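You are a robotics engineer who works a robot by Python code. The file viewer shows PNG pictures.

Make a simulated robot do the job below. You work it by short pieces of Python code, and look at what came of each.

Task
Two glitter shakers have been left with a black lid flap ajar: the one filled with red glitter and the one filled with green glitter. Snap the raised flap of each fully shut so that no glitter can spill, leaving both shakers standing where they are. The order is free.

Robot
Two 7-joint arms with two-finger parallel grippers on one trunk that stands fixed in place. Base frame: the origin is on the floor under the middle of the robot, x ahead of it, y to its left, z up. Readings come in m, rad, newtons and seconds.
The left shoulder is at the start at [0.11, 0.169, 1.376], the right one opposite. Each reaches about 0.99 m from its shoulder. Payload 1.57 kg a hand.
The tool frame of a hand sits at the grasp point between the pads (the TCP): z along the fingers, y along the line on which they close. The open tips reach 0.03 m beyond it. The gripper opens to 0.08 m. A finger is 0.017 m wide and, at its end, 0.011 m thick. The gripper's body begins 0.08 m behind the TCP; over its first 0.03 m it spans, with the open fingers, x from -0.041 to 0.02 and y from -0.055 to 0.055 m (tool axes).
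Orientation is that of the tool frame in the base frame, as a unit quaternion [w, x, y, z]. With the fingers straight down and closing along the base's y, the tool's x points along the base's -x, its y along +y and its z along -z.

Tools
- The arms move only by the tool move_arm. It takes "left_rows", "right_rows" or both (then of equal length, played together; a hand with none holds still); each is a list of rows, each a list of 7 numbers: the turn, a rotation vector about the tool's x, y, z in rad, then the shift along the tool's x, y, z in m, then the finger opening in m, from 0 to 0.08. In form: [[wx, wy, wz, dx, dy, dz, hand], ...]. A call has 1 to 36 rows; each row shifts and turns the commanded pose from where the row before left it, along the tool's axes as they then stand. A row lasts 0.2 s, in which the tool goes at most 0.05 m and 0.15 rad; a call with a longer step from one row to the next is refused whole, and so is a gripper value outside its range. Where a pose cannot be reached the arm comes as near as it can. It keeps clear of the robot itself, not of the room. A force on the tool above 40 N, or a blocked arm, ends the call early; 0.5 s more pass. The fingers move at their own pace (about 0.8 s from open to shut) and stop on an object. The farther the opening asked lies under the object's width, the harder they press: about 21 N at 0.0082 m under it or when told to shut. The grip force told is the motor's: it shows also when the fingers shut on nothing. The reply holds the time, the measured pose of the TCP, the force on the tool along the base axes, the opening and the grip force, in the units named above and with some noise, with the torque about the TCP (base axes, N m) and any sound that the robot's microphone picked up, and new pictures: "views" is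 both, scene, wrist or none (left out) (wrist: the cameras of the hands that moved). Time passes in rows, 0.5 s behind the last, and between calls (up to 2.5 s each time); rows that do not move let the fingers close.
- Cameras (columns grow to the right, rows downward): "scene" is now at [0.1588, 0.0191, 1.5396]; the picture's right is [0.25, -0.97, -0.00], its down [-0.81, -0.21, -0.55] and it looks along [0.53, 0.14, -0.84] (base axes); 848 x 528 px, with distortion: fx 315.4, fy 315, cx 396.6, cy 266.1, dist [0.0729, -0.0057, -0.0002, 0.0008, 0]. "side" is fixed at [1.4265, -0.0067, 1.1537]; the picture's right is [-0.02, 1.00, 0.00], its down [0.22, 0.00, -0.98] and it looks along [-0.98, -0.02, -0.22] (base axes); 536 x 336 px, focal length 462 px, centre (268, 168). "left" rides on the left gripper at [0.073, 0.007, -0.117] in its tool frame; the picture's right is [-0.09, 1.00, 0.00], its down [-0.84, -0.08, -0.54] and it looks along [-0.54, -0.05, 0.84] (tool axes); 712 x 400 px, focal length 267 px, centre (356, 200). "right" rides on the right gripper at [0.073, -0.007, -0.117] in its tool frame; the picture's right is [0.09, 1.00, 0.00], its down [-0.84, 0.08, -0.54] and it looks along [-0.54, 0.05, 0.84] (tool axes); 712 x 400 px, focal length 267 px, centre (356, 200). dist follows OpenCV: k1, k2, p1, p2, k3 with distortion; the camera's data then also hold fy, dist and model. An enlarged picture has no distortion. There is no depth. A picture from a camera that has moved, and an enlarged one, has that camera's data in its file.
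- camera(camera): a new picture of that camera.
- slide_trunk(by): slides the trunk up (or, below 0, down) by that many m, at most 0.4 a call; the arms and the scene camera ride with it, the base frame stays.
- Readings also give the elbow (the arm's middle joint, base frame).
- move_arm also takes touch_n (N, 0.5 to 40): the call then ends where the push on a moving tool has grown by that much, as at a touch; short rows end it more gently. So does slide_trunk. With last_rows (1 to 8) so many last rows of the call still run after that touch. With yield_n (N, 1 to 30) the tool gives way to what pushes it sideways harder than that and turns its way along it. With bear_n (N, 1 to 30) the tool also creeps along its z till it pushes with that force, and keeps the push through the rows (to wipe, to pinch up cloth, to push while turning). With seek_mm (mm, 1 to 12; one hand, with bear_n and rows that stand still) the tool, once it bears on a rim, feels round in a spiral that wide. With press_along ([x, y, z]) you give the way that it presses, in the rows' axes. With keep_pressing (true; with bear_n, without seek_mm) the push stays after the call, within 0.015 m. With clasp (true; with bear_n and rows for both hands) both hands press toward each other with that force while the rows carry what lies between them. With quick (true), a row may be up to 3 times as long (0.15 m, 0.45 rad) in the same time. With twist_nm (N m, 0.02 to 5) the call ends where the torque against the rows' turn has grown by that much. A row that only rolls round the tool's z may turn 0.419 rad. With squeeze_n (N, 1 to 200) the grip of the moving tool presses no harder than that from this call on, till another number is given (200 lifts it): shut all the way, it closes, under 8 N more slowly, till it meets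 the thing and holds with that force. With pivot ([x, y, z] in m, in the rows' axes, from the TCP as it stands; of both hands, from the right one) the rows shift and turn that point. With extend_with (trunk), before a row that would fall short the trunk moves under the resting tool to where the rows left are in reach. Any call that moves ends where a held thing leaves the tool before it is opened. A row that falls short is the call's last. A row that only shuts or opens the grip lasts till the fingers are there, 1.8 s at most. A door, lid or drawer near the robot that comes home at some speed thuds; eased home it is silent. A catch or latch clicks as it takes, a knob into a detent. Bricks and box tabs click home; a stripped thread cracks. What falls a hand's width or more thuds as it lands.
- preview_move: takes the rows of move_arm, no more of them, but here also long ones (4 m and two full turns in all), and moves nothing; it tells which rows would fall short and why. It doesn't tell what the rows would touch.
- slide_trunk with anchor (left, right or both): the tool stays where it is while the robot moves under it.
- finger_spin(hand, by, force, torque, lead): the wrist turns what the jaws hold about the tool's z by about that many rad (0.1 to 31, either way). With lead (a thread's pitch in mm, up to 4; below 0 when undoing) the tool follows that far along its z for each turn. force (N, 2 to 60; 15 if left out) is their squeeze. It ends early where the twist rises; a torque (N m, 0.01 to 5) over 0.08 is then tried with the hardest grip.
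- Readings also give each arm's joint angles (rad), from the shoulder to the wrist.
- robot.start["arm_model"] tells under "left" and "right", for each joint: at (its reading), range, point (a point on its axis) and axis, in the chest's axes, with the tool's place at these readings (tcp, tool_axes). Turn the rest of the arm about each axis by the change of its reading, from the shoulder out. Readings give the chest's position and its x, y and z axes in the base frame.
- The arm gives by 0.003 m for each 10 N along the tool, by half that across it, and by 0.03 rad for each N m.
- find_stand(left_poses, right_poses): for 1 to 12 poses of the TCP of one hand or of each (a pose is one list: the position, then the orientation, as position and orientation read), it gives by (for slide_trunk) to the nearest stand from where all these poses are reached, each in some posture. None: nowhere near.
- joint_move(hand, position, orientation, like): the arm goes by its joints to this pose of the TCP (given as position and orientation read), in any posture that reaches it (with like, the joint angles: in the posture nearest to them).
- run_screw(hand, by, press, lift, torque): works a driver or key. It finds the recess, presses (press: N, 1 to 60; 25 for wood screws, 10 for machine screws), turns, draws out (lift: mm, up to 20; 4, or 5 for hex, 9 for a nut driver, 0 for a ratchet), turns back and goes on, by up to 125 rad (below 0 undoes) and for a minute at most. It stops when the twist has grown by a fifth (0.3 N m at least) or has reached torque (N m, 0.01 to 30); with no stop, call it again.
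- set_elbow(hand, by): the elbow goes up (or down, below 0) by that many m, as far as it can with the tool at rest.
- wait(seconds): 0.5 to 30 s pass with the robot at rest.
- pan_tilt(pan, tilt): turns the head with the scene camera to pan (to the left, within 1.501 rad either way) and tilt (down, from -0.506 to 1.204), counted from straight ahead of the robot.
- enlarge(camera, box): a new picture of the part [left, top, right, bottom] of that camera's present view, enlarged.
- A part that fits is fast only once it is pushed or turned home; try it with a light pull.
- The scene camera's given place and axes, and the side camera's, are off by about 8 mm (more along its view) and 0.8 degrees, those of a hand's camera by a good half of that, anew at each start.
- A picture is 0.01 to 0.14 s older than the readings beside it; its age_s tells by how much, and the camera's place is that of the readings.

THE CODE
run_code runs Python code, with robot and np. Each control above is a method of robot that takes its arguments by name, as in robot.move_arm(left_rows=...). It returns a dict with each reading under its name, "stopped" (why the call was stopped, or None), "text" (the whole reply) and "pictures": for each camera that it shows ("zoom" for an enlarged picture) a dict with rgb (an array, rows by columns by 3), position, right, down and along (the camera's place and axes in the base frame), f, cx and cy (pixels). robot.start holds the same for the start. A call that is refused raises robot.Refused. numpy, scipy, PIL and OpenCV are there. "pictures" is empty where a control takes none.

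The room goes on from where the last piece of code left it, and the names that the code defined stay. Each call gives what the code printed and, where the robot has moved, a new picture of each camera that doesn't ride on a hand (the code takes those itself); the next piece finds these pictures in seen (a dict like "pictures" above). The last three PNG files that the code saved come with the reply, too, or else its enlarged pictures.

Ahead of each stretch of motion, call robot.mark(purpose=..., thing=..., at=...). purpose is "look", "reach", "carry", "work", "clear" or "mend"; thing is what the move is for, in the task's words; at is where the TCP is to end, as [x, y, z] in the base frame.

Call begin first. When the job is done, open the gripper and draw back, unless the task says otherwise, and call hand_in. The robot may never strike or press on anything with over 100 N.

Request:
begin()

```text
The code runs in /workdir/runs/start0.
clock: 0.0
left_position: [0.6574, 0.2736, 1.0964]
left_orientation: [-0.001, 0.0, 1.0, -0.001]
left_ft_force: [-0.9, 0.6, 0.0]
left_moment: [-0.02, 0.02, 0.01]
left_gripper_width: 0.0801
left_gripper_force: 0.3
left_joint angles: [0.948, 0.609, -0.482, 0.093, 0.237, -0.691, 0.117]
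left_elbow: [0.4642, 0.2955, 1.3151]
right_position: [0.6327, -0.3294, 1.1234]
right_orientation: [0.001, 0.0, 1.0, 0.0]
right_ft_force: [0.3, 0.1, 0.4]
right_moment: [-0.02, 0.01, -0.01]
right_gripper_width: 0.0802
right_gripper_force: 0.0
right_joint angles: [1.115, 0.651, -0.501, 0.08, 0.37, -0.691, 0.04]
right_elbow: [0.4328, -0.3372, 1.3438]
trunk travel left (down, up): [-0.689, 0.201]
chest position: [0.0053, -0.0013, 1.2901]
chest axes: [[1.0, -0.0002, -0.0032], [0.0002, 1.0, 0.0001], [0.0032, -0.0001, 1.0]]
head pan, tilt: [0.257, 0.986]
at 0 s; pictures: scene, side
```

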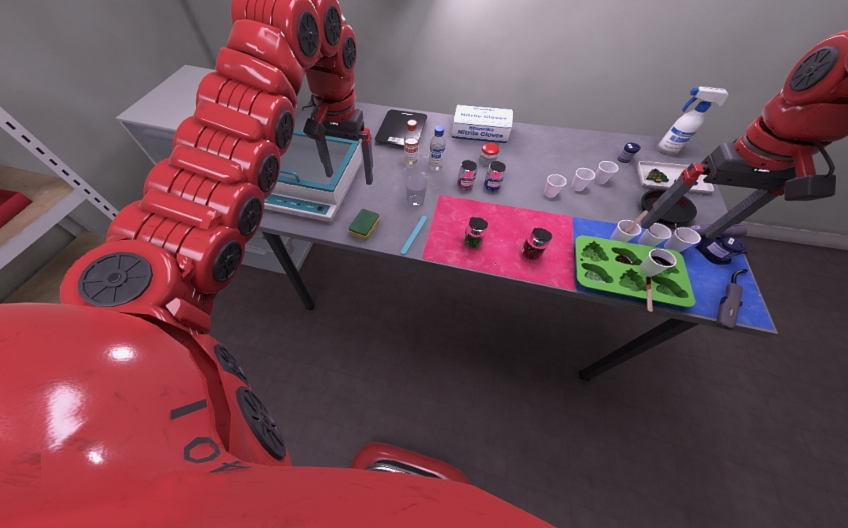

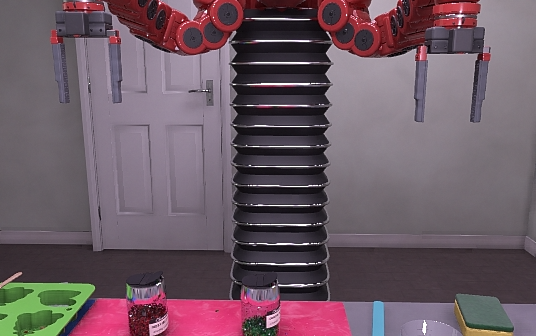

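```python
from PIL import Image
import json
print({k:(v if k not in('pictures','text') else None) for k,v in robot.start.items()})
for k,p in robot.start['pictures'].items():
    print(k,{a:b for a,b in p.items() if a!='rgb'})
def sv(p,n): Image.fromarray(np.asarray(p['rgb']).astype('uint8')).save(n)
def zoom(c,box,n):
    r=robot.enlarge(camera=c,box=box); p=r['pictures']['zoom']; sv(p,n); print(n,p['rgb'].shape,{a:b for a,b in p.items() if a!='rgb'}); return p
z1=zoom('scene',[445,200,575,280],'z1.png')
z2=zoom('side',[105,255,195,336],'z2.png')
z3=zoom('side',[215,255,305,336],'z3.png')
```

```text
{'stopped': None, 'text': None, 'clock': 0.0, 'left_position': [0.6574, 0.2736, 1.0964], 'left_orientation': [-0.001, 0.0, 1.0, -0.001], 'left_ft_force': [-0.9, 0.6, 0.0], 'left_moment': [-0.02, 0.02, 0.01], 'left_gripper_width': 0.0801, 'left_gripper_force': 0.3, 'left_joint angles': [0.948, 0.609, -0.482, 0.093, 0.237, -0.691, 0.117], 'left_elbow': [0.4642, 0.2955, 1.3151], 'right_position': [0.6327, -0.3294, 1.1234], 'right_orientation': [0.001, 0.0, 1.0, 0.0], 'right_ft_force': [0.3, 0.1, 0.4], 'right_moment': [-0.02, 0.01, -0.01], 'right_gripper_width': 0.0802, 'right_gripper_force': 0.0, 'right_joint angles': [1.115, 0.651, -0.501, 0.08, 0.37, -0.691, 0.04], 'right_elbow': [0.4328, -0.3372, 1.3438], 'trunk travel left (down, up)': [-0.689, 0.201], 'chest position': [0.0053, -0.0013, 1.2901], 'chest axes': [[1.0, -0.0002, -0.0032], [0.0002, 1.0, 0.0001], [0.0032, -0.0001, 1.0]], 'head pan, tilt': [0.257, 0.986], 'pictures': None, 'arm_model': {'left': {'at': [0.94736, 0.60825, -0.48136, 0.09268, 0.23806, -0.69132, 0.11694], 'range': [[-2.46091, 2.46091], [-0.41888, 0.64577], [-0.62832, 0.62832], [-0.29671, 0.64577], [-2.86234, 2.86234], [-0.68068, 0.68068], [-3.00197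, 3.00197]], 'point': [[0.1056, 0.1696, 0.0859], [0.1568, 0.2401, -0.0662], [0.2397, 0.3099, -0.0386], [0.4593, 0.2966, 0.0254], [0.5092, 0.2907, 0.0534], [0.6495, 0.2742, 0.0253], [0.6498, 0.2742, -0.0347]], 'axis': [[-0.0032, 0.0001, 1.0], [2.4355, -1.7516, 0.0081], [-0.2997, -0.4078, 1.9349], [0.0026, -3.9141, -0.8244], [-0.8674, 0.102, -0.487], [-0.3501, -2.9795, -0.0005], [-0.0055, 0.0005, 1.0]], 'slides': [False, False, False, False, False, False, False], 'tcp': [0.6507, 0.2741, -0.1896], 'tool_axes': [[-1.0, 0.0001, -0.0055], [0.0001, 1.0, -0.0005], [0.0055, -0.0005, -1.0]]}, 'right': {'at': [1.11439, 0.65118, -0.50126, 0.08116, 0.36914, -0.69115, 0.03979], 'range': [[-2.46091, 2.46091], [-0.41888, 0.64577], [-0.62832, 0.62832], [-0.29671, 0.64577], [-2.86234, 2.86234], [-0.68068, 0.68068], [-3.00197, 3.00197]], 'point': [[0.1056, -0.1692, 0.0859], [0.1459, -0.2504, -0.06], [0.2148, -0.3282, -0.0194], [0.4323, -0.3363, 0.0529], [0.4825, -0.3343, 0.081], [0.6237, -0.3287, 0.0533], [0.6242, -0.3287, -0.0067]], 'axis': [[0.0032, -0.0001, -1.0], [-2.6929, -1.3221, -0.0085], [0.3352, -0.6708, -1.8541], [-0.5579, -3.7558, 1.258], [0.8716, 0.0343, 0.489], [0.1185, -2.9977, -0.0008], [0.0084, 0.0006, -1.0]], 'slides': [False, False, False, False, False, False, False], 'tcp': [0.6255, -0.3286, -0.1616], 'tool_axes': [[-1.0, 0.0003, -0.0084], [0.0003, 1.0, 0.0006], [0.0084, 0.0006, -1.0]]}}}
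scene {'position': array([0.1588, 0.0191, 1.5396]), 'right': array([ 0.2536, -0.9673, -0.001 ]), 'down': array([-0.808 , -0.2113, -0.5499]), 'along': array([ 0.5317,  0.1403, -0.8352]), 'f': 315.4, 'cx': 396.6, 'cy': 266.1, 'fy': 315.0, 'dist': array([ 0.0729, -0.0057, -0.0002,  0.0008,  0.    ]), 'model': 'radial', 'age_s': 0.031}
right {'position': array([ 0.5593, -0.3356,  1.2429]), 'right': array([-0.0898,  0.996 ,  0.001 ]), 'down': array([0.8363, 0.0748, 0.5432]), 'along': array([ 0.5409,  0.0496, -0.8396]), 'f': 267.2, 'cx': 356.0, 'cy': 200.0, 'age_s': 0.028}
left {'position': array([0.5843, 0.2791, 1.2114]), 'right': array([9.050e-02, 9.959e-01, 5.000e-04]), 'down': array([ 0.8373, -0.0763,  0.5413]), 'along': array([ 0.5392, -0.0485, -0.8408]), 'f': 267.2, 'cx': 356.0, 'cy': 200.0, 'age_s': 0.019}
side {'position': array([ 1.4265, -0.0067,  1.1537]), 'right': array([-0.0194,  0.9998,  0.    ]), 'down': array([ 0.2199,  0.0043, -0.9755]), 'along': array([-0.9753, -0.019 , -0.2199]), 'f': 461.6, 'cx': 268.0, 'cy': 168.0, 'age_s': 0.102}
z1.png (527, 848, 3) {'position': array([0.1588, 0.0191, 1.5396]), 'right': array([ 0.2536, -0.9673, -0.001 ]), 'down': array([-0.808 , -0.2113, -0.5499]), 'along': array([ 0.5317,  0.1403, -0.8352]), 'f': 2084.4, 'cx': -311.4, 'cy': 434.8, 'age_s': 0.031}
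z2.png (336, 536, 3) {'position': array([ 1.4265, -0.0067,  1.1537]), 'right': array([-0.0194,  0.9998,  0.    ]), 'down': array([ 0.2199,  0.0043, -0.9755]), 'along': array([-0.9753, -0.019 , -0.2199]), 'f': 1914.7, 'cx': 757.5, 'cy': -360.9, 'age_s': 0.102}
z3.png (336, 536, 3) {'position': array([ 1.4265, -0.0067,  1.1537]), 'right': array([-0.0194,  0.9998,  0.    ]), 'down': array([ 0.2199,  0.0043, -0.9755]), 'along': array([-0.9753, -0.019 , -0.2199]), 'f': 1914.7, 'cx': 301.2, 'cy': -360.9, 'age_s': 0.102}
at 0 s; pictures: z1.png, z2.png, z3.png
```

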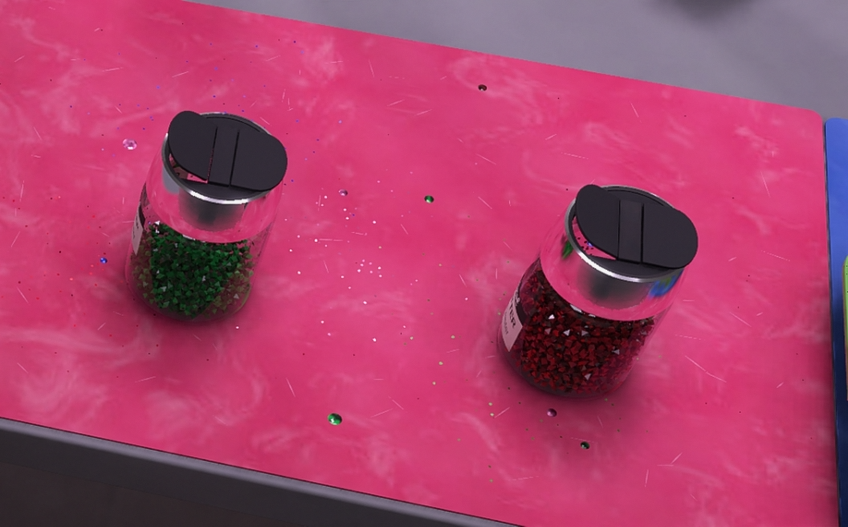

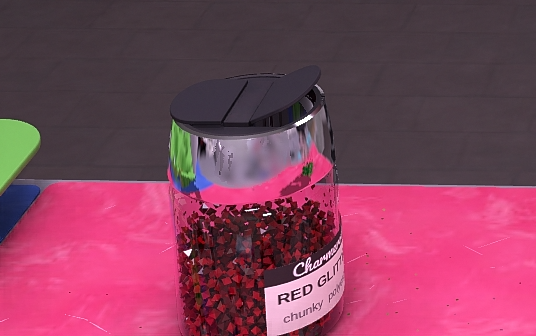

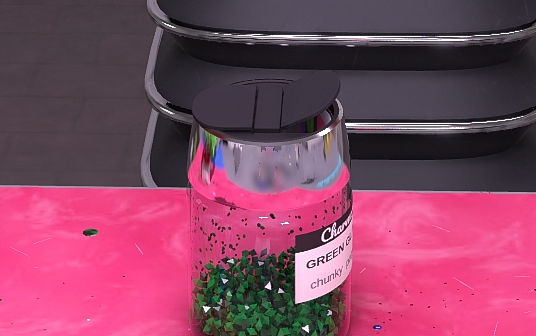

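```python
zg=zoom('scene',[455,210,500,255],'z1.png')
zr=zoom('scene',[515,220,560,265],'z2.png')
pl=robot.camera(camera='left')['pictures']['left']; pr=robot.camera(camera='right')['pictures']['right']
Image.fromarray(np.vstack([pl['rgb'],pr['rgb']])).save('h.png')
```

```text
z1.png (527, 848, 3) {'position': array([0.1588, 0.0191, 1.5396]), 'right': array([ 0.2536, -0.9673, -0.001 ]), 'down': array([-0.808 , -0.2113, -0.5499]), 'along': array([ 0.5317,  0.1403, -0.8352]), 'f': 3701.2, 'cx': -518.4, 'cy': 655.9, 'age_s': 0.031}
z2.png (527, 848, 3) {'position': array([0.1588, 0.0191, 1.5396]), 'right': array([ 0.2536, -0.9673, -0.001 ]), 'down': array([-0.808 , -0.2113, -0.5499]), 'along': array([ 0.5317,  0.1403, -0.8352]), 'f': 3733.6, 'cx': -1217.0, 'cy': 539.6, 'age_s': 0.031}
at 0 s; pictures: z1.png, z2.png, h.png
```

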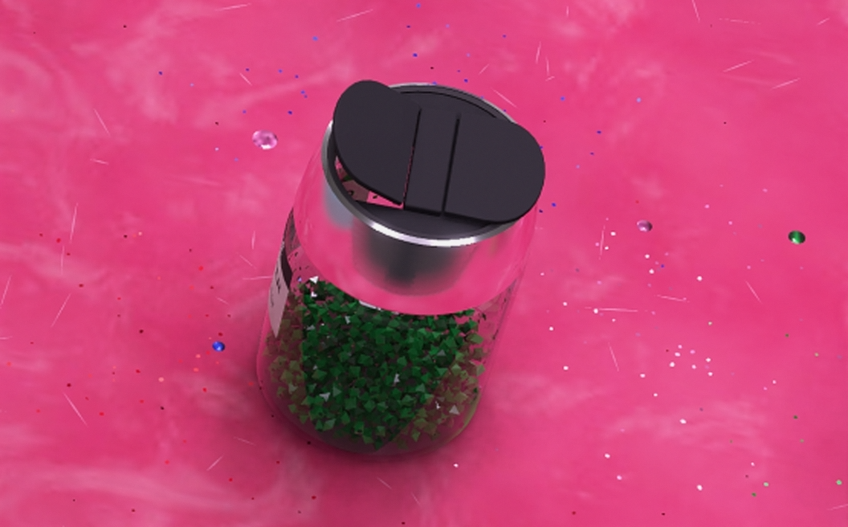

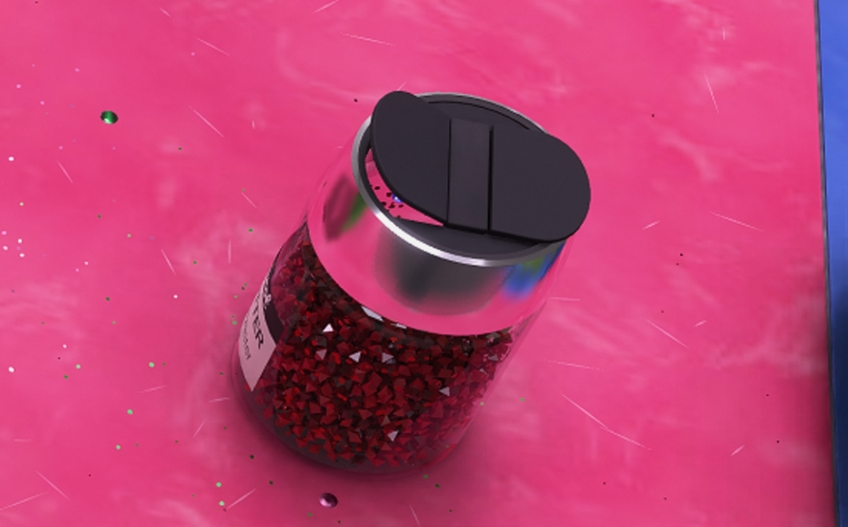

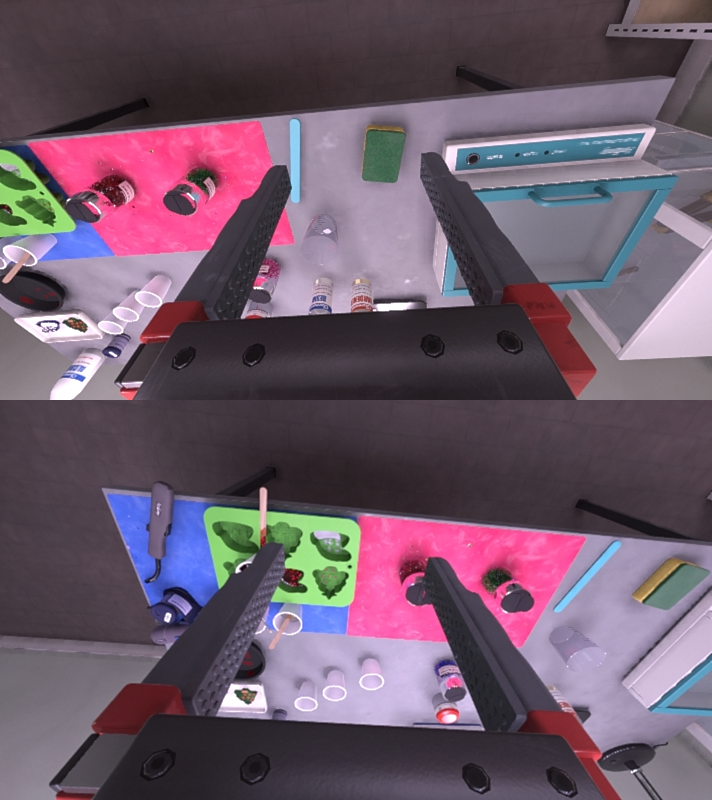

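```python
lg=zoom('left',[150,160,230,225],'z1.png')
lr=zoom('left',[58,165,145,230],'z2.png')
rg=zoom('right',[470,160,550,220],'z3.png')
```

```text
z1.png (400, 712, 3) {'position': array([0.5843, 0.2791, 1.2114]), 'right': array([9.050e-02, 9.959e-01, 5.000e-04]), 'down': array([ 0.8373, -0.0763,  0.5413]), 'along': array([ 0.5392, -0.0485, -0.8408]), 'f': 1644.6, 'cx': 1377.5, 'cy': 246.2, 'age_s': 0.019}
z2.png (400, 712, 3) {'position': array([0.5843, 0.2791, 1.2114]), 'right': array([9.050e-02, 9.959e-01, 5.000e-04]), 'down': array([ 0.8373, -0.0763,  0.5413]), 'along': array([ 0.5392, -0.0485, -0.8408]), 'f': 1644.6, 'cx': 1922.2, 'cy': 215.4, 'age_s': 0.019}
z3.png (400, 712, 3) {'position': array([ 0.5593, -0.3356,  1.2429]), 'right': array([-0.0898,  0.996 ,  0.001 ]), 'down': array([0.8363, 0.0748, 0.5432]), 'along': array([ 0.5409,  0.0496, -0.8396]), 'f': 1781.6, 'cx': -670.7, 'cy': 266.7, 'age_s': 0.028}
at 0 s; pictures: z1.png, z2.png, z3.png
```

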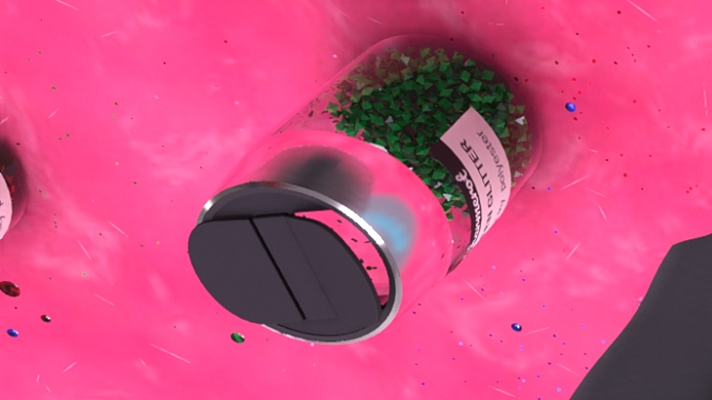

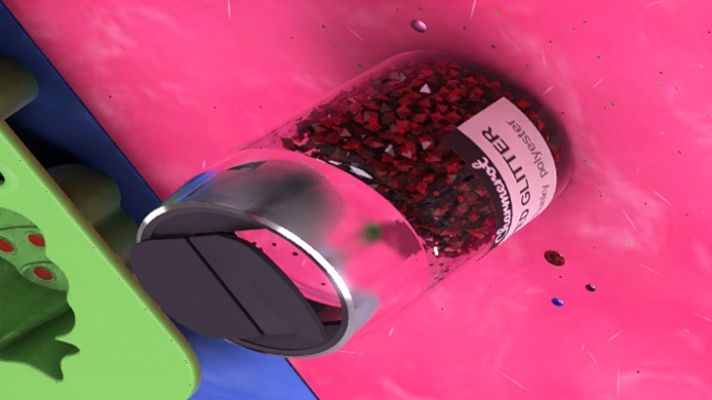

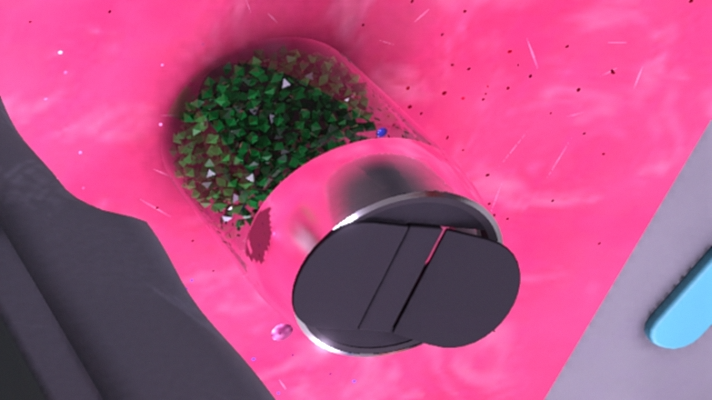

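```python
sr=zoom('side',[115,262,175,300],'z1.png')
sg=zoom('side',[230,262,290,300],'z2.png')
zo=zoom('scene',[440,135,530,200],'z3.png')
```

```text
z1.png (336, 536, 3) {'position': array([ 1.4265, -0.0067,  1.1537]), 'right': array([-0.0194,  0.9998,  0.    ]), 'down': array([ 0.2199,  0.0043, -0.9755]), 'along': array([-0.9753, -0.019 , -0.2199]), 'f': 4081.3, 'cx': 1355.6, 'cy': -831.2, 'age_s': 0.102}
z2.png (336, 536, 3) {'position': array([ 1.4265, -0.0067,  1.1537]), 'right': array([-0.0194,  0.9998,  0.    ]), 'down': array([ 0.2199,  0.0043, -0.9755]), 'along': array([-0.9753, -0.019 , -0.2199]), 'f': 4081.3, 'cx': 338.7, 'cy': -831.2, 'age_s': 0.102}
z3.png (527, 848, 3) {'position': array([0.1588, 0.0191, 1.5396]), 'right': array([ 0.2536, -0.9673, -0.001 ]), 'down': array([-0.808 , -0.2113, -0.5499]), 'along': array([ 0.5317,  0.1403, -0.8352]), 'f': 2582.7, 'cx': -288.6, 'cy': 1059.9, 'age_s': 0.031}
at 0 s; pictures: z1.png, z2.png, z3.png
```

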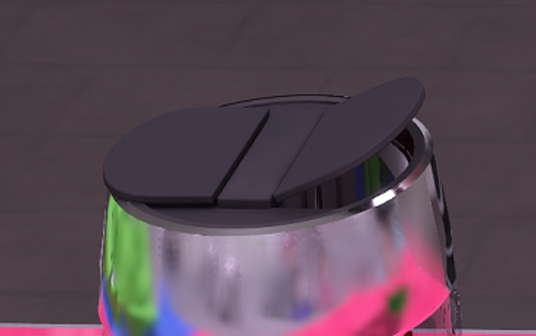

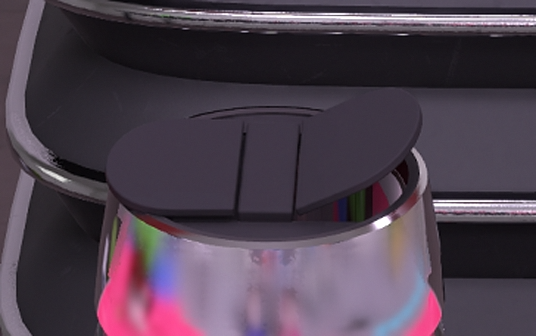

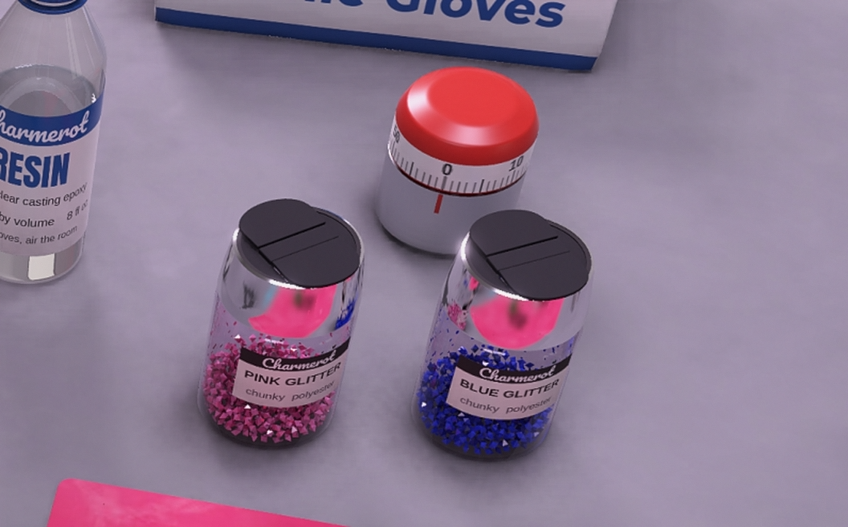

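```python
def ray(p,uv):
    d=np.array(p['along'])+np.array(p['right'])*(uv[0]-p['cx'])/p['f']+np.array(p['down'])*(uv[1]-p['cy'])/p['f']
    return np.array(p['position']),d/np.linalg.norm(d)
def tri(obs):
    A=np.zeros((3,3));b=np.zeros(3);R=[ray(p,uv) for p,uv in obs]
    for o,d in R:
        M=np.eye(3)-np.outer(d,d);A+=M;b+=M@o
    X=np.linalg.solve(A,b)
    return X,[np.round(1000*((X-o)-d*((X-o)@d)),1) for o,d in R]
def proj(p,X):
    v=np.array(X)-p['position'];z=v@p['along']
    return np.array([p['cx']+p['f']*(v@p['right'])/z,p['cy']+p['f']*(v@p['down'])/z])
def onz(p,uv,z):
    o,d=ray(p,uv);return o+d*(z-o[2])/d[2]
np.set_printoptions(precision=4,suppress=True)
G={'++':[(zg,(419,108)),(sg,(293,213)),(rg,(392,331)),(lg,(338,317))],
   '+-':[(zg,(459,114)),(sg,(238,213)),(rg,(359,328)),(lg,(305,319))],
   '-+':[(zg,(404,207)),(sg,(299,122)),(rg,(442,229)),(lg,(285,216))],
   '--':[(zg,(442,213)),(sg,(247,122)),(rg,(409,225)),(lg,(251,218))]}
for k,o in G.items(): print('G',k,*tri(o),'hands',tri(o[2:])[0])
Rr={'++':[(zr,(451,118)),(sr,(272,200)),(lr,(296,335))],
   '+-':[(zr,(491,125)),(sr,(218,199)),(lr,(265,334))],
   '-+':[(zr,(448,223)),(sr,(323,112))],
   '--':[(zr,(489,231)),(sr,(270,109)),(lr,(187,238))]}
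for k,o in Rr.items(): print('R',k,*tri(o))
# mat gems
print(tri([(zg,(218,346)),(lg,(570,106))]))
print(tri([(zg,(797,237)),(lg,(237,338)),(z3,(90,232))]))
print(tri([(zg,(264,140)),(rg,(282,331))]))
```

```text
G ++ [ 0.8144 -0.0313  0.8452] [array([-1. , 16.9, -2.5]), array([-1.6, -5.3,  3.5]), array([ 5.5, -7.5, -2.5]), array([-2.9, -4.1,  1.6])] hands [ 0.8118 -0.0228  0.8477]
G +- [ 0.8143 -0.0407  0.8452] [array([-1.1, 17.3, -3. ]), array([-1.6, -5.7,  3.6]), array([ 5.5, -7.6, -2.3]), array([-2.8, -4.1,  1.7])] hands [ 0.8117 -0.032   0.8476]
G -+ [ 0.7817 -0.0316  0.8452] [array([-0.8, 17. , -2.4]), array([-1.4, -5.6,  3.3]), array([ 5.4, -7.2, -2.7]), array([-3.1, -4.2,  1.8])] hands [ 0.7796 -0.023   0.8474]
G -- [ 0.7815 -0.0406  0.8452] [array([-1. , 17. , -2.8]), array([-1.5, -5.7,  3.5]), array([ 5.6, -7.3, -2.5]), array([-3.1, -4.1,  1.8])] hands [ 0.7793 -0.032   0.8473]
R ++ [ 0.8178 -0.2063  0.8432] [array([ 0.5, 14.3, -4.5]), array([  2.6, -10.2,   1.2]), array([-3.1, -4.1,  3.3])]
R +- [ 0.8172 -0.2154  0.8431] [array([ 0.1, 14.3, -5. ]), array([  2.6, -10.2,   1.3]), array([-2.8, -4.1,  3.7])]
R -+ [ 0.7811 -0.2084  0.8454] [array([-1. , 11.2, -4.8]), array([  1. , -11.2,   4.8])]
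R -- [ 0.7845 -0.2157  0.8431] [array([ 0.3, 14. , -4.7]), array([  2.6, -10. ,   1.1]), array([-2.9, -4. ,  3.7])]
(array([ 0.8197, -0.0138,  0.729 ]), [array([-3.7,  2.3, -3.2]), array([ 3.7, -2.3,  3.2])])
(array([ 0.8377, -0.1128,  0.8074]), [array([ 6.3, 37.5, -2.9]), array([-11.5, -15.4,   6.7]), array([  5.3, -22.1,  -3.7])])
(array([ 0.8458, -0.015 ,  0.7933]), [array([0.3, 0.1, 0.3]), array([-0.3, -0.1, -0.3])])
at 0 s; pictures: none, as the robot has not moved
```

```python
sfl=zoom('side',[400,70,500,132],'z1.png')
sfr=zoom('side',[40,50,140,112],'z2.png')
cfl=zoom('scene',[305,140,395,196],'a.png')
cfr=zoom('scene',[625,190,735,258],'b.png')
Image.fromarray(np.vstack([cfl['rgb'],cfr['rgb']])).save('z3.png')
import os; os.remove('a.png'); os.remove('b.png')
```

```text
z1.png (336, 536, 3) {'position': array([ 1.4265, -0.0067,  1.1537]), 'right': array([-0.0194,  0.9998,  0.    ]), 'down': array([ 0.2199,  0.0043, -0.9755]), 'along': array([-0.9753, -0.019 , -0.2199]), 'f': 2474.0, 'cx': -707.5, 'cy': 527.1, 'age_s': 0.102}
z2.png (336, 536, 3) {'position': array([ 1.4265, -0.0067,  1.1537]), 'right': array([-0.0194,  0.9998,  0.    ]), 'down': array([ 0.2199,  0.0043, -0.9755]), 'along': array([-0.9753, -0.019 , -0.2199]), 'f': 2474.0, 'cx': 1222.1, 'cy': 634.3, 'age_s': 0.102}
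a.png (527, 848, 3) {'position': array([0.1588, 0.0191, 1.5396]), 'right': array([ 0.2536, -0.9673, -0.001 ]), 'down': array([-0.808 , -0.2113, -0.5499]), 'along': array([ 0.5317,  0.1403, -0.8352]), 'f': 2999.9, 'cx': 863.5, 'cy': 1187.7, 'age_s': 0.031}
b.png (527, 848, 3) {'position': array([0.1588, 0.0191, 1.5396]), 'right': array([ 0.2536, -0.9673, -0.001 ]), 'down': array([-0.808 , -0.2113, -0.5499]), 'along': array([ 0.5317,  0.1403, -0.8352]), 'f': 2524.5, 'cx': -1721.1, 'cy': 586.7, 'age_s': 0.031}
at 0 s; pictures: z1.png, z2.png, z3.png
```

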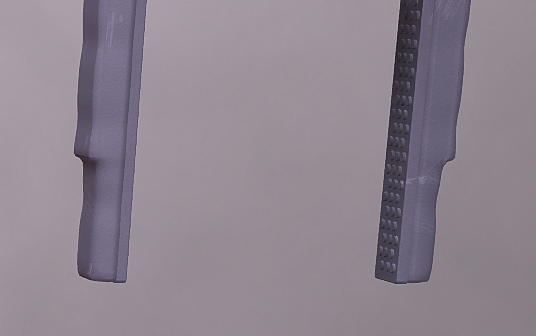

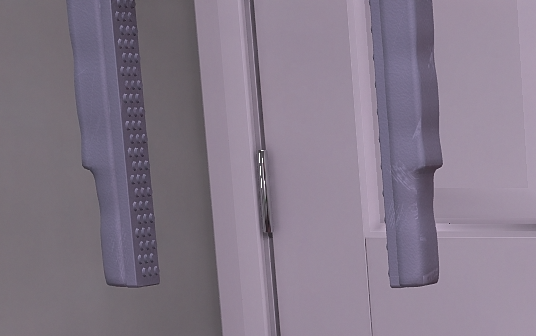

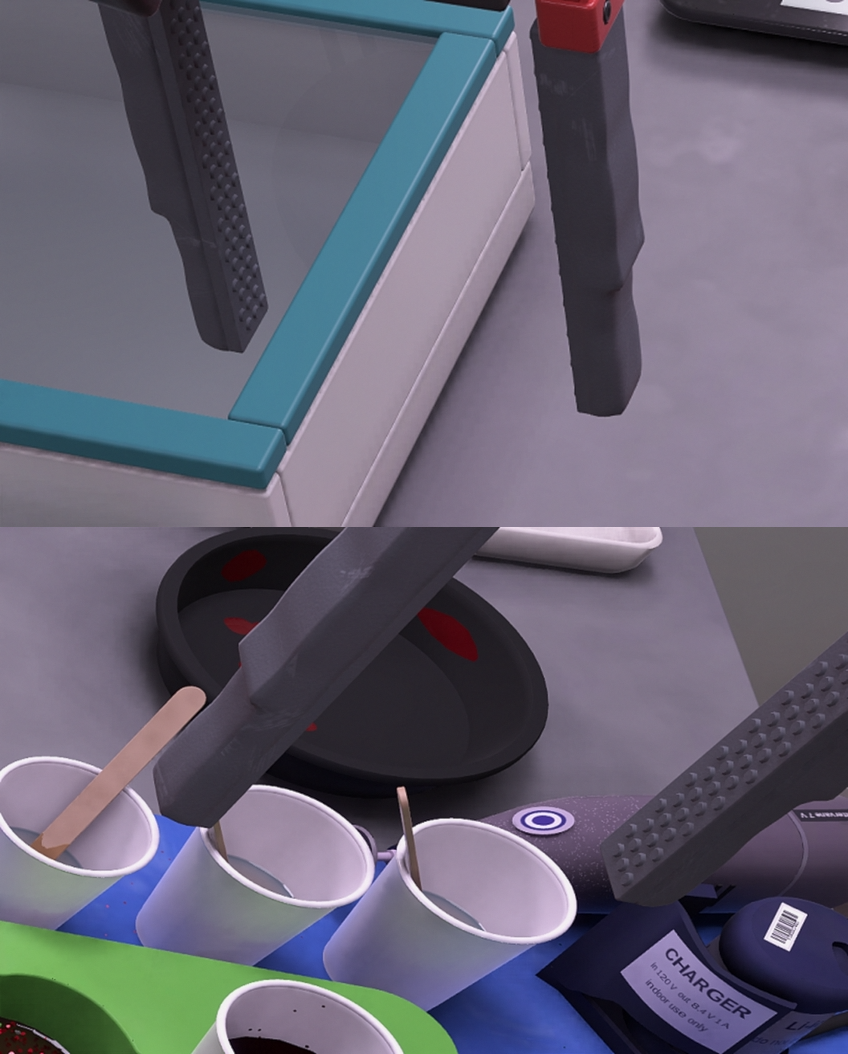

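```python
hl=zoom('left',[265,120,455,200],'z1.png')
hr=zoom('right',[255,115,445,195],'z2.png')
rr=zoom('right',[375,140,465,215],'z3.png')
```

```text
z1.png (400, 712, 3) {'position': array([0.5843, 0.2791, 1.2114]), 'right': array([0.0905, 0.9959, 0.0005]), 'down': array([ 0.8373, -0.0763,  0.5413]), 'along': array([ 0.5392, -0.0485, -0.8408]), 'f': 1001.5, 'cx': 341.0, 'cy': 349.9, 'age_s': 0.019}
z2.png (400, 712, 3) {'position': array([ 0.5593, -0.3356,  1.2429]), 'right': array([-0.0898,  0.996 ,  0.001 ]), 'down': array([0.8363, 0.0748, 0.5432]), 'along': array([ 0.5409,  0.0496, -0.8396]), 'f': 1001.5, 'cx': 378.5, 'cy': 368.6, 'age_s': 0.028}
z3.png (400, 712, 3) {'position': array([ 0.5593, -0.3356,  1.2429]), 'right': array([-0.0898,  0.996 ,  0.001 ]), 'down': array([0.8363, 0.0748, 0.5432]), 'along': array([ 0.5409,  0.0496, -0.8396]), 'f': 1425.3, 'cx': 14.7, 'cy': 320.0, 'age_s': 0.028}
at 0 s; pictures: z1.png, z2.png, z3.png
```

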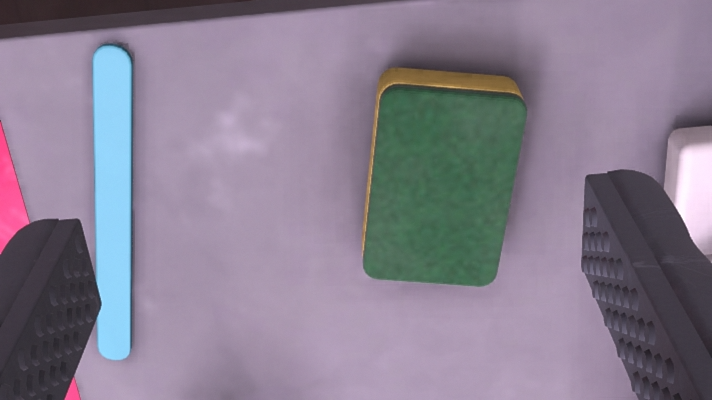

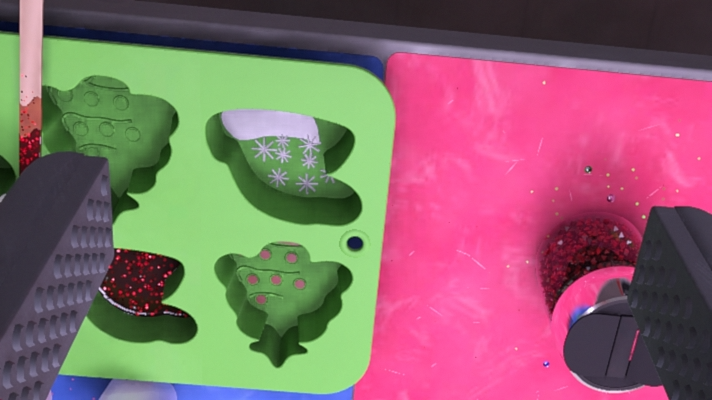

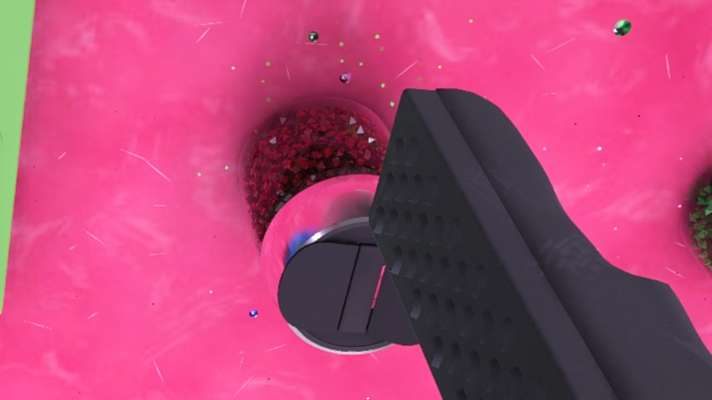

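```python
from scipy.optimize import least_squares
from scipy.spatial.transform import Rotation as Ro
def q2R(q): return Ro.from_quat([q[1],q[2],q[3],q[0]]).as_matrix()
def R2q(R):
    q=Ro.from_matrix(R).as_quat(); return [q[3],q[0],q[1],q[2]]
def camname(p):
    x=p['position']
    return 0 if x[0]<0.3 else 1 if x[0]>1.3 else 2 if x[1]>0 else 3
def corr(p,c):
    q=dict(p);M=np.array([p['right'],p['down'],p['along']]).T
    M2=M@Ro.from_rotvec(c[3:]).as_matrix()
    q['position']=p['position']+M@c[:3];q['right'],q['down'],q['along']=M2.T;return q
S=robot.start
F=[('left',-1,-1,[(hl,(79,219)),(cfl,(578,412))]),('left',1,-1,[(hl,(101,304)),(sfl,(126,282))]),
   ('left',-1,1,[(hl,(585,175)),(sfl,(375,277)),(cfl,(243,352))]),('left',1,1,[(hl,(582,266)),(sfl,(396,283)),(cfl,(268,308))]),
   ('right',-1,-1,[(hr,(108,158)),(sfr,(160,283)),(cfr,(615,373))]),('right',1,-1,[(hr,(114,254)),(sfr,(137,287)),(cfr,(600,318))]),
   ('right',-1,1,[(hr,(651,207)),(cfr,(210,299))]),('right',1,1,[(hr,(627,298)),(sfr,(390,288))])]
Rr2={'++':Rr['++']+[(rr,(366,332))],'+-':Rr['+-']+[(rr,(338,330))],'-+':Rr['-+'],'--':Rr['--']+[(rr,(360,245))]}
P=list(G.values())+list(Rr2.values())+[
 [(zg,(797,237)),(lg,(237,338)),(zr,(109,117))][::2]+[(lg,(237,338))],
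 [(zg,(218,346)),(lg,(570,106))],
 [(zr,(329,499)),(lr,(418,26)),(rr,(345,77))],
 [(z1,(335,419)),(rr,(622,27))],
 [(z1,(585,445)),(rr,(313,36))]]
X0=np.array([tri(o)[0] for o in P])
def res(v,show=False):
    C=v[:24].reshape(4,6);L,W,Y=v[24:27];X=v[27:].reshape(-1,3);r=[]
    for i in range(4):
        s=1 if i<2 else .55
        r+=list(C[i,:3]/(np.array([.005,.005,.008])*s))+list(C[i,3:]/(.009*s))
    r+=[(L-.03)/.001,(W-.0085)/.001,(Y-.04)/.001]
    for h,sx,sy,o in F:
        Xp=np.array(S[h+'_position'])+q2R(S[h+'_orientation'])@np.array([-sx*W,sy*Y,L])
        for p,uv in o:
            q=corr(p,C[camname(p)]);dist=np.linalg.norm(Xp-q['position'])
            e=(proj(q,Xp)-uv);r+=list(e/(3 if camname(p)>1 else 4))
            if show: print(h,sx,sy,camname(p),e.round(1))
    for Xp,o in zip(X,P):
        for p,uv in o:
            e=(proj(corr(p,C[camname(p)]),Xp)-uv);r+=list(e/2)
            if show: print(Xp,camname(p),e.round(1))
    return np.array(r)
sol=least_squares(res,np.r_[np.zeros(24),.03,.0085,.04,X0.ravel()],loss='soft_l1',x_scale=.01)
res(sol.x,True);CC=sol.x[:24].reshape(4,6);print(CC,sol.x[24:27]);XX=sol.x[27:].reshape(-1,3)
print(XX[:4].mean(0),XX[4:8].mean(0))
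```

```text
left -1 -1 2 [-0.1  0.8]
left -1 -1 0 [ 0.4 -0.9]
left 1 -1 2 [-0.1  0.8]
left 1 -1 1 [-0.2 -0.7]
left -1 1 2 [0.7 0.4]
left -1 1 1 [-0.5  0.1]
left -1 1 0 [-0.7  0.9]
left 1 1 2 [ 0.  -1.2]
left 1 1 1 [-0.3  0.2]
left 1 1 0 [-0.4 -0.3]
right -1 -1 3 [0.8 0.4]
right -1 -1 1 [-1.9 -1.2]
right -1 -1 0 [ 0.1 -0.4]
right 1 -1 3 [0.3 1.2]
right 1 -1 1 [-1.2 -1.5]
right 1 -1 0 [-1.6 -0.7]
right -1 1 3 [-0.7 -1.5]
right -1 1 0 [-1.3  2.8]
right 1 1 3 [-0.7 -0.9]
right 1 1 1 [ 0.1 -1.4]
[ 0.8152 -0.0259  0.8462] 0 [ 1.2 -0.6]
[ 0.8152 -0.0259  0.8462] 1 [ 0.8 -0.4]
[ 0.8152 -0.0259  0.8462] 3 [-0.8 -0.4]
[ 0.8152 -0.0259  0.8462] 2 [ 0.6 -0.6]
[ 0.8153 -0.0351  0.8462] 0 [-1.2  0.2]
[ 0.8153 -0.0351  0.8462] 1 [-0.8 -1. ]
[ 0.8153 -0.0351  0.8462] 3 [-1.   0.1]
[ 0.8153 -0.0351  0.8462] 2 [1.3 0. ]
[ 0.7826 -0.0261  0.8463] 0 [ 0.5 -1.5]
[ 0.7826 -0.0261  0.8463] 1 [0.  1.4]
[ 0.7826 -0.0261  0.8463] 3 [ 1.6 -0.7]
[ 0.7826 -0.0261  0.8463] 2 [-1.1 -0.3]
[ 0.7825 -0.0351  0.8463] 0 [-0.1 -0. ]
[ 0.7825 -0.0351  0.8463] 1 [-0.6  0.5]
[ 0.7825 -0.0351  0.8463] 3 [1.2 0.1]
[ 0.7825 -0.0351  0.8463] 2 [-0.2  0. ]
[ 0.8155 -0.1961  0.8461] 0 [-0.3 -0.6]
[ 0.8155 -0.1961  0.8461] 1 [-0.1 -0.4]
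[ 0.8155 -0.1961  0.8461] 2 [ 0.3 -2.3]
[ 0.8155 -0.1961  0.8461] 3 [-1.   0.9]
[ 0.8152 -0.2051  0.8461] 0 [-0.9  0.6]
[ 0.8152 -0.2051  0.8461] 1 [-0.7 -0.4]
[ 0.8152 -0.2051  0.8461] 2 [0.3 0.4]
[ 0.8152 -0.2051  0.8461] 3 [0.  0.1]
[ 0.7828 -0.1964  0.846 ] 0 [ 1.1 -0.1]
[ 0.7828 -0.1964  0.846 ] 1 [0.8 0.3]
[ 0.7826 -0.2055  0.8463] 0 [ 0.8 -0.6]
[ 0.7826 -0.2055  0.8463] 1 [1.5 0.9]
[ 0.7826 -0.2055  0.8463] 2 [-0.8 -0.1]
[ 0.7826 -0.2055  0.8463] 3 [-0.5 -0. ]
[ 0.875  -0.1362  0.76  ] 0 [-0.5  0.1]
[ 0.875  -0.1362  0.76  ] 0 [0.4 0.1]
[ 0.875  -0.1362  0.76  ] 2 [-0.1  0.3]
[0.7989 0.0089 0.7606] 0 [-0.4  0.5]
[0.7989 0.0089 0.7606] 2 [-0.3  0.8]
[ 0.7627 -0.1974  0.7602] 0 [-0.1  0.9]
[ 0.7627 -0.1974  0.7602] 2 [-0.1  0.8]
[ 0.7627 -0.1974  0.7602] 3 [0.3 0.3]
[ 0.735  -0.1047  0.7604] 0 [0.1 0.5]
[ 0.735  -0.1047  0.7604] 3 [0.1 0.4]
[ 0.7483 -0.2122  0.7604] 0 [0.1 0.4]
[ 0.7483 -0.2122  0.7604] 3 [0.1 0.3]
[[-0.0068 -0.0023  0.006   0.0033 -0.0159  0.0042]
 [ 0.0021 -0.0004 -0.0013  0.0062 -0.0041 -0.0033]
 [ 0.0024  0.001  -0.0037  0.0014 -0.0017  0.0023]
 [-0.001   0.0005  0.0103 -0.01    0.0028 -0.0023]] [0.0301 0.008  0.0409]
[ 0.7989 -0.0306  0.8462] [ 0.799  -0.2008  0.8461]
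at 0 s; pictures: none, as the robot has not moved
```

```python
cG=XX[:4].mean(0);cR=XX[4:8].mean(0)
def C(p,i=None): return corr(p,CC[camname(p) if i is None else i])
def onx(p,uv,x):
    o,d=ray(p,uv);return o+d*(x-o[0])/d[0]
print('green closed tip',onx(C(sg),(107,165),.799)-cG,'raised tip',onx(C(sg),(420,113),.799)-cG,'rim',onx(C(sg),(430,178),.799)-cG)
print('red closed tip',onx(C(sr),(112,152),.799)-cR,'raised tip',onx(C(sr),(418,103),.799)-cR)
print('base near edge', onz(C(zg),(375,458),.762)-cG)
def pose(h,r=None):
    r=r or last; return np.array(r[h+'_position']),q2R(r[h+'_orientation'])
last=robot.start
def rows_from(p0,R0,path):
    rows=[];p,R=p0,R0
    for q,Q,w in path:
        rows.append([*Ro.from_matrix(R.T@Q).as_rotvec(),*(R.T@(q-p)),w]);p,R=q,Q
    return [[float(a) for a in r] for r in rows]
Rd=np.diag([-1.,1,-1])
for h in('left','right'):
  for roll,pitch in((0,0),(-8,0),(-8,-10)):
    Q=Ro.from_euler('xy',[roll,pitch],degrees=True).as_matrix()@Rd
    order=[cG,cR] if h=='left' else [cR,cG]
    path=[]
    for c in order:
        t=c+[0,.01,0]-Q[:,2]*.03
        path+=[(t+[0,0,.03],Q,0),(t,Q,0),(t+[0,0,.03],Q,0)]
    print(h,roll,pitch,Q[:,2],robot.preview_move(**{h+'_rows':rows_from(*pose(h),path)})['text'])
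```

```text
green closed tip [ 0.0001 -0.0271 -0.    ] raised tip [0.0001 0.025  0.01  ] rim [ 0.0001  0.0268 -0.0016]
red closed tip [-0.    -0.027  0.   ] raised tip [-0.      0.0251  0.0096]
base near edge [-0.0276 -0.0054 -0.0842]
left 0 0 [ 0.  0. -1.] left hand would fall short: row 1, 2, 3, 4, 5, 6 (row 1: the arm can't take that pose from this posture; short by 0.183 m and 0.0 rad; no clear posture reaches the last pose from here; with extend_with the robot looks for a place from which the rows are in reach)
left -8 0 [ 0.     -0.1392 -0.9903] left hand would fall short: row 1, 2, 3, 4, 5, 6 (row 1: the arm can't take that pose from this posture; short by 0.176 m and 0.07 rad; no clear posture reaches the last pose from here; with extend_with the robot looks for a place from which the rows are in reach)
left -8 -10 [ 0.172  -0.1392 -0.9752] left hand would fall short: row 1, 2, 3, 4, 5, 6 (row 1: the arm can't take that pose from this posture; short by 0.1 m and 0.052 rad; no clear posture reaches the last pose from here; with extend_with the robot looks for a place from which the rows are in reach)
right 0 0 [ 0.  0. -1.] right hand would fall short: row 1, 2, 3, 4, 5, 6 (row 1: the arm can't take that pose from this posture; short by 0.133 m and 0.0 rad; no clear posture reaches the last pose from here; it does with the tool turned by [0.367, -0.367, 0.0] rad about the base axes; with extend_with the robot looks for a place from which the rows are in reach)
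right -8 0 [ 0.     -0.1392 -0.9903] right hand would fall short: row 1, 2, 3, 4, 5, 6 (row 1: the arm can't take that pose from this posture; short by 0.129 m and 0.052 rad; no clear posture reaches the last pose from here; it does with the tool turned by [0.367, -0.367, 0.052] rad about the base axes; with extend_with the robot looks for a place from which the rows are in reach)
right -8 -10 [ 0.172  -0.1392 -0.9752] right hand would fall short: row 1, 2, 3, 4, 5, 6 (row 1: the arm can't take that pose from this posture; short by 0.054 m and 0.035 rad; no clear posture reaches the last pose from here; it does with the tool turned by [0.175, -0.192, 0.052] rad about the base axes; with extend_with the robot looks for a place from which the rows are in reach)
at 0 s; pictures: scene, side
```

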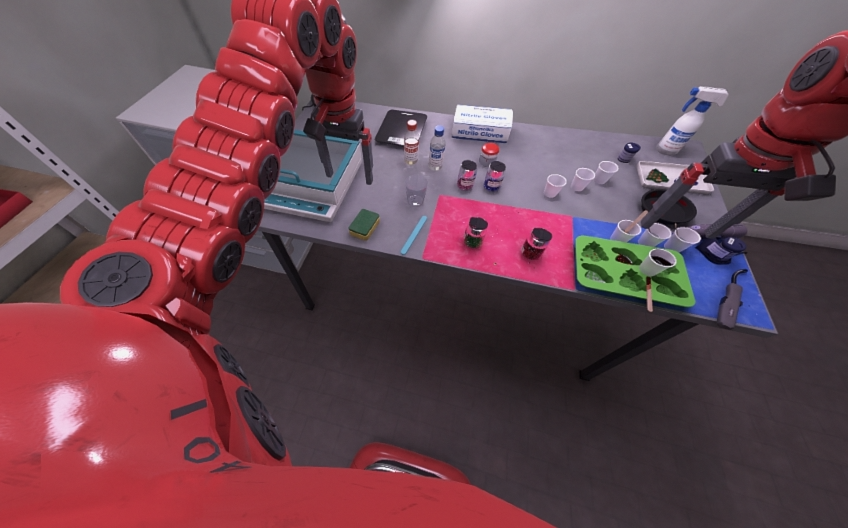

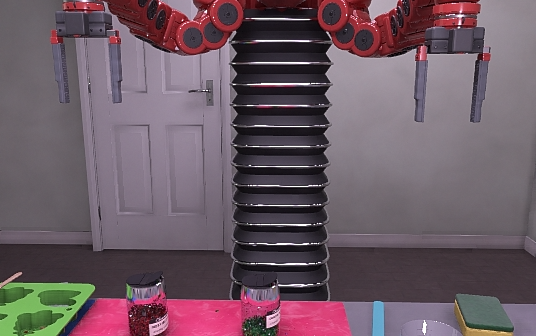

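```python
def ori(pitch,roll,yaw):
    return Ro.from_euler('yxz',[-pitch,roll,yaw],degrees=True).as_matrix()@Rd
corner=np.array([.008,.010,.030])
for h in('right','left'):
 for pitch in(20,30,35,40,50):
  for roll,yaw in((-8,0),(-8,10)) if h=='right' else ((-8,-15),):
    Q=ori(pitch,roll,yaw);path=[];ps=[]
    for c in ([cR,cG] if h=='right' else [cG,cR]):
        t=c+[0,.019,0]-Q@corner
        path+=[(t+[0,0,.035],Q,0),(t-[0,0,.01],Q,0),(t+[0,0,.035],Q,0)];ps+=[[*map(float,t-[0,0,.01]),*map(float,R2q(Q))],[*map(float,t+[0,0,.035]),*map(float,R2q(Q))]]
    print(h,pitch,roll,yaw,robot.preview_move(**{h+'_rows':rows_from(*pose(h),path)})['text'][:170],'|',robot.find_stand(**{h+'_poses':ps})['text'])
```

```text
right 20 -8 0 right hand would fall short: row 4, 5, 6 (row 4: the arm can't take that pose from this posture; short by 0.053 m and 0.0 rad; no clear posture reaches the last pose from | by: None
right 20 -8 10 right hand would fall short: row 4, 5, 6 (row 4: the arm can't take that pose from this posture; short by 0.021 m and 0.0 rad; the last pose is in reach with the trunk mo | by: None
right 30 -8 0 every row is in reach | by: -0.2
right 30 -8 10 every row is in reach | by: -0.2
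right 35 -8 0 every row is in reach | by: -0.1
right 35 -8 10 every row is in reach | by: -0.1
right 40 -8 0 every row is in reach | by: -0.1
right 40 -8 10 every row is in reach | by: -0.1
right 50 -8 0 right hand would fall short: row 1, 2, 3, 4, 5, 6 (row 1: joint 3, 6 at its end (1 is at the shoulder); short by 0.228 m and 0.681 rad; another posture of the arm reaches | by: -0.1
right 50 -8 10 right hand would fall short: row 1 (row 1: joint 3, 6 at its end (1 is at the shoulder); short by 0.221 m and 0.681 rad; another posture of the arm reaches the last pose; | by: -0.1
left 20 -8 -15 left hand would fall short: row 1, 2, 3, 4, 5, 6 (row 1: the arm can't take that pose from this posture; short by 0.025 m and 0.035 rad; no clear posture reaches the last | by: None
left 30 -8 -15 left hand would fall short: row 4, 5, 6 (row 4: the arm can't take that pose from this posture; short by 0.068 m and 0.0 rad; no clear posture reaches the last pose from  | by: None
left 35 -8 -15 left hand would fall short: row 4, 5, 6 (row 4: the arm can't take that pose from this posture; short by 0.023 m and 0.0 rad; the last pose is in reach with the trunk mov | by: -0.2
left 40 -8 -15 left hand would fall short: row 5 (row 5: the arm can't take that pose from this posture; short by 0.031 m and 0.0 rad; another posture of the arm reaches the last pose;  | by: -0.3
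left 50 -8 -15 every row is in reach | by: -0.2
at 0 s; pictures: scene, side
```

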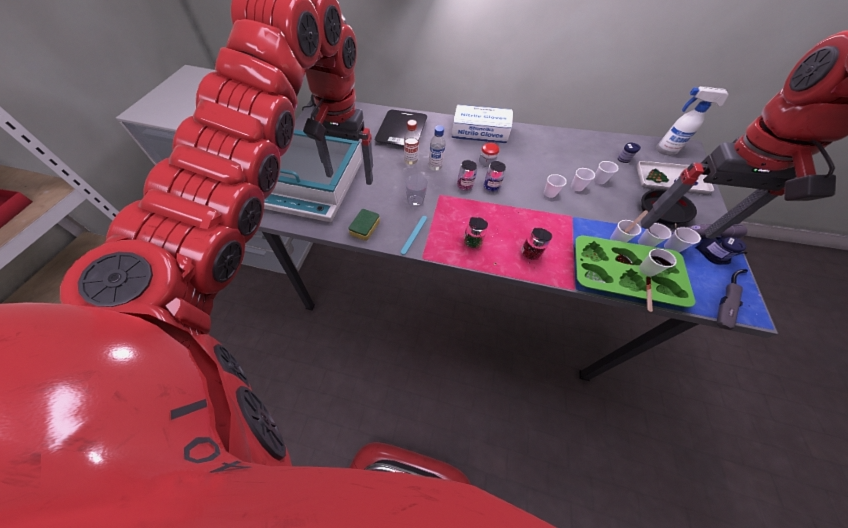

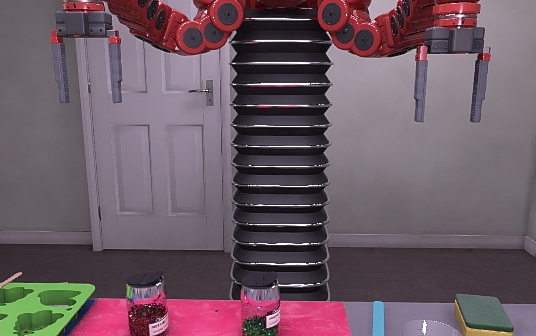

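```python
from scipy.spatial.transform import Slerp
Q=ori(35,-8,5)
def tcp_for(c,dz,dy=.019,dx=0): return c+[dx,dy,dz]-Q@corner
def line(p0,R0,p1,R1,n,w=0,ease=True):
    sl=Slerp([0,1],Ro.from_matrix([R0,R1]));out=[]
    for i in range(1,n+1):
        s=i/n
        if ease: s=s*s*(3-2*s)
        out.append((p0+(p1-p0)*s,sl(s).as_matrix(),w))
    return out
p0,R0=pose('right')
app=line(p0,R0,tcp_for(cR,.022),Q,12)
print([ (Q@np.array([a,b,.03])-Q@corner).round(4) for a in(.008,-.008) for b in(.01,-.01)])
for m in(0,.01,.02,.03):
    path=app+[(tcp_for(cR,-.01-m,dx=m),Q,0),(tcp_for(cR,.04,dx=m),Q,0),(tcp_for(cG,.04,dx=m),Q,0),(tcp_for(cG,-.01-m,dx=m),Q,0)]
    print(m,robot.preview_move(right_rows=rows_from(p0,R0,path))['text'])
```

```text
[array([0., 0., 0.]), array([ 0.0017, -0.0197,  0.0028]), array([0.0129, 0.0024, 0.0091]), array([ 0.0147, -0.0173,  0.0119])]
0 every row is in reach
0.01 every row is in reach
0.02 every row is in reach
0.03 right hand would fall short: row 16 (row 16: the arm can't take that pose from this posture; short by 0.009 m and 0.0 rad; the last pose is in reach with the trunk moved by -0.05 m; with extend_with the robot looks for a place from which the rows are in reach)
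at 0 s; pictures: scene, side
```

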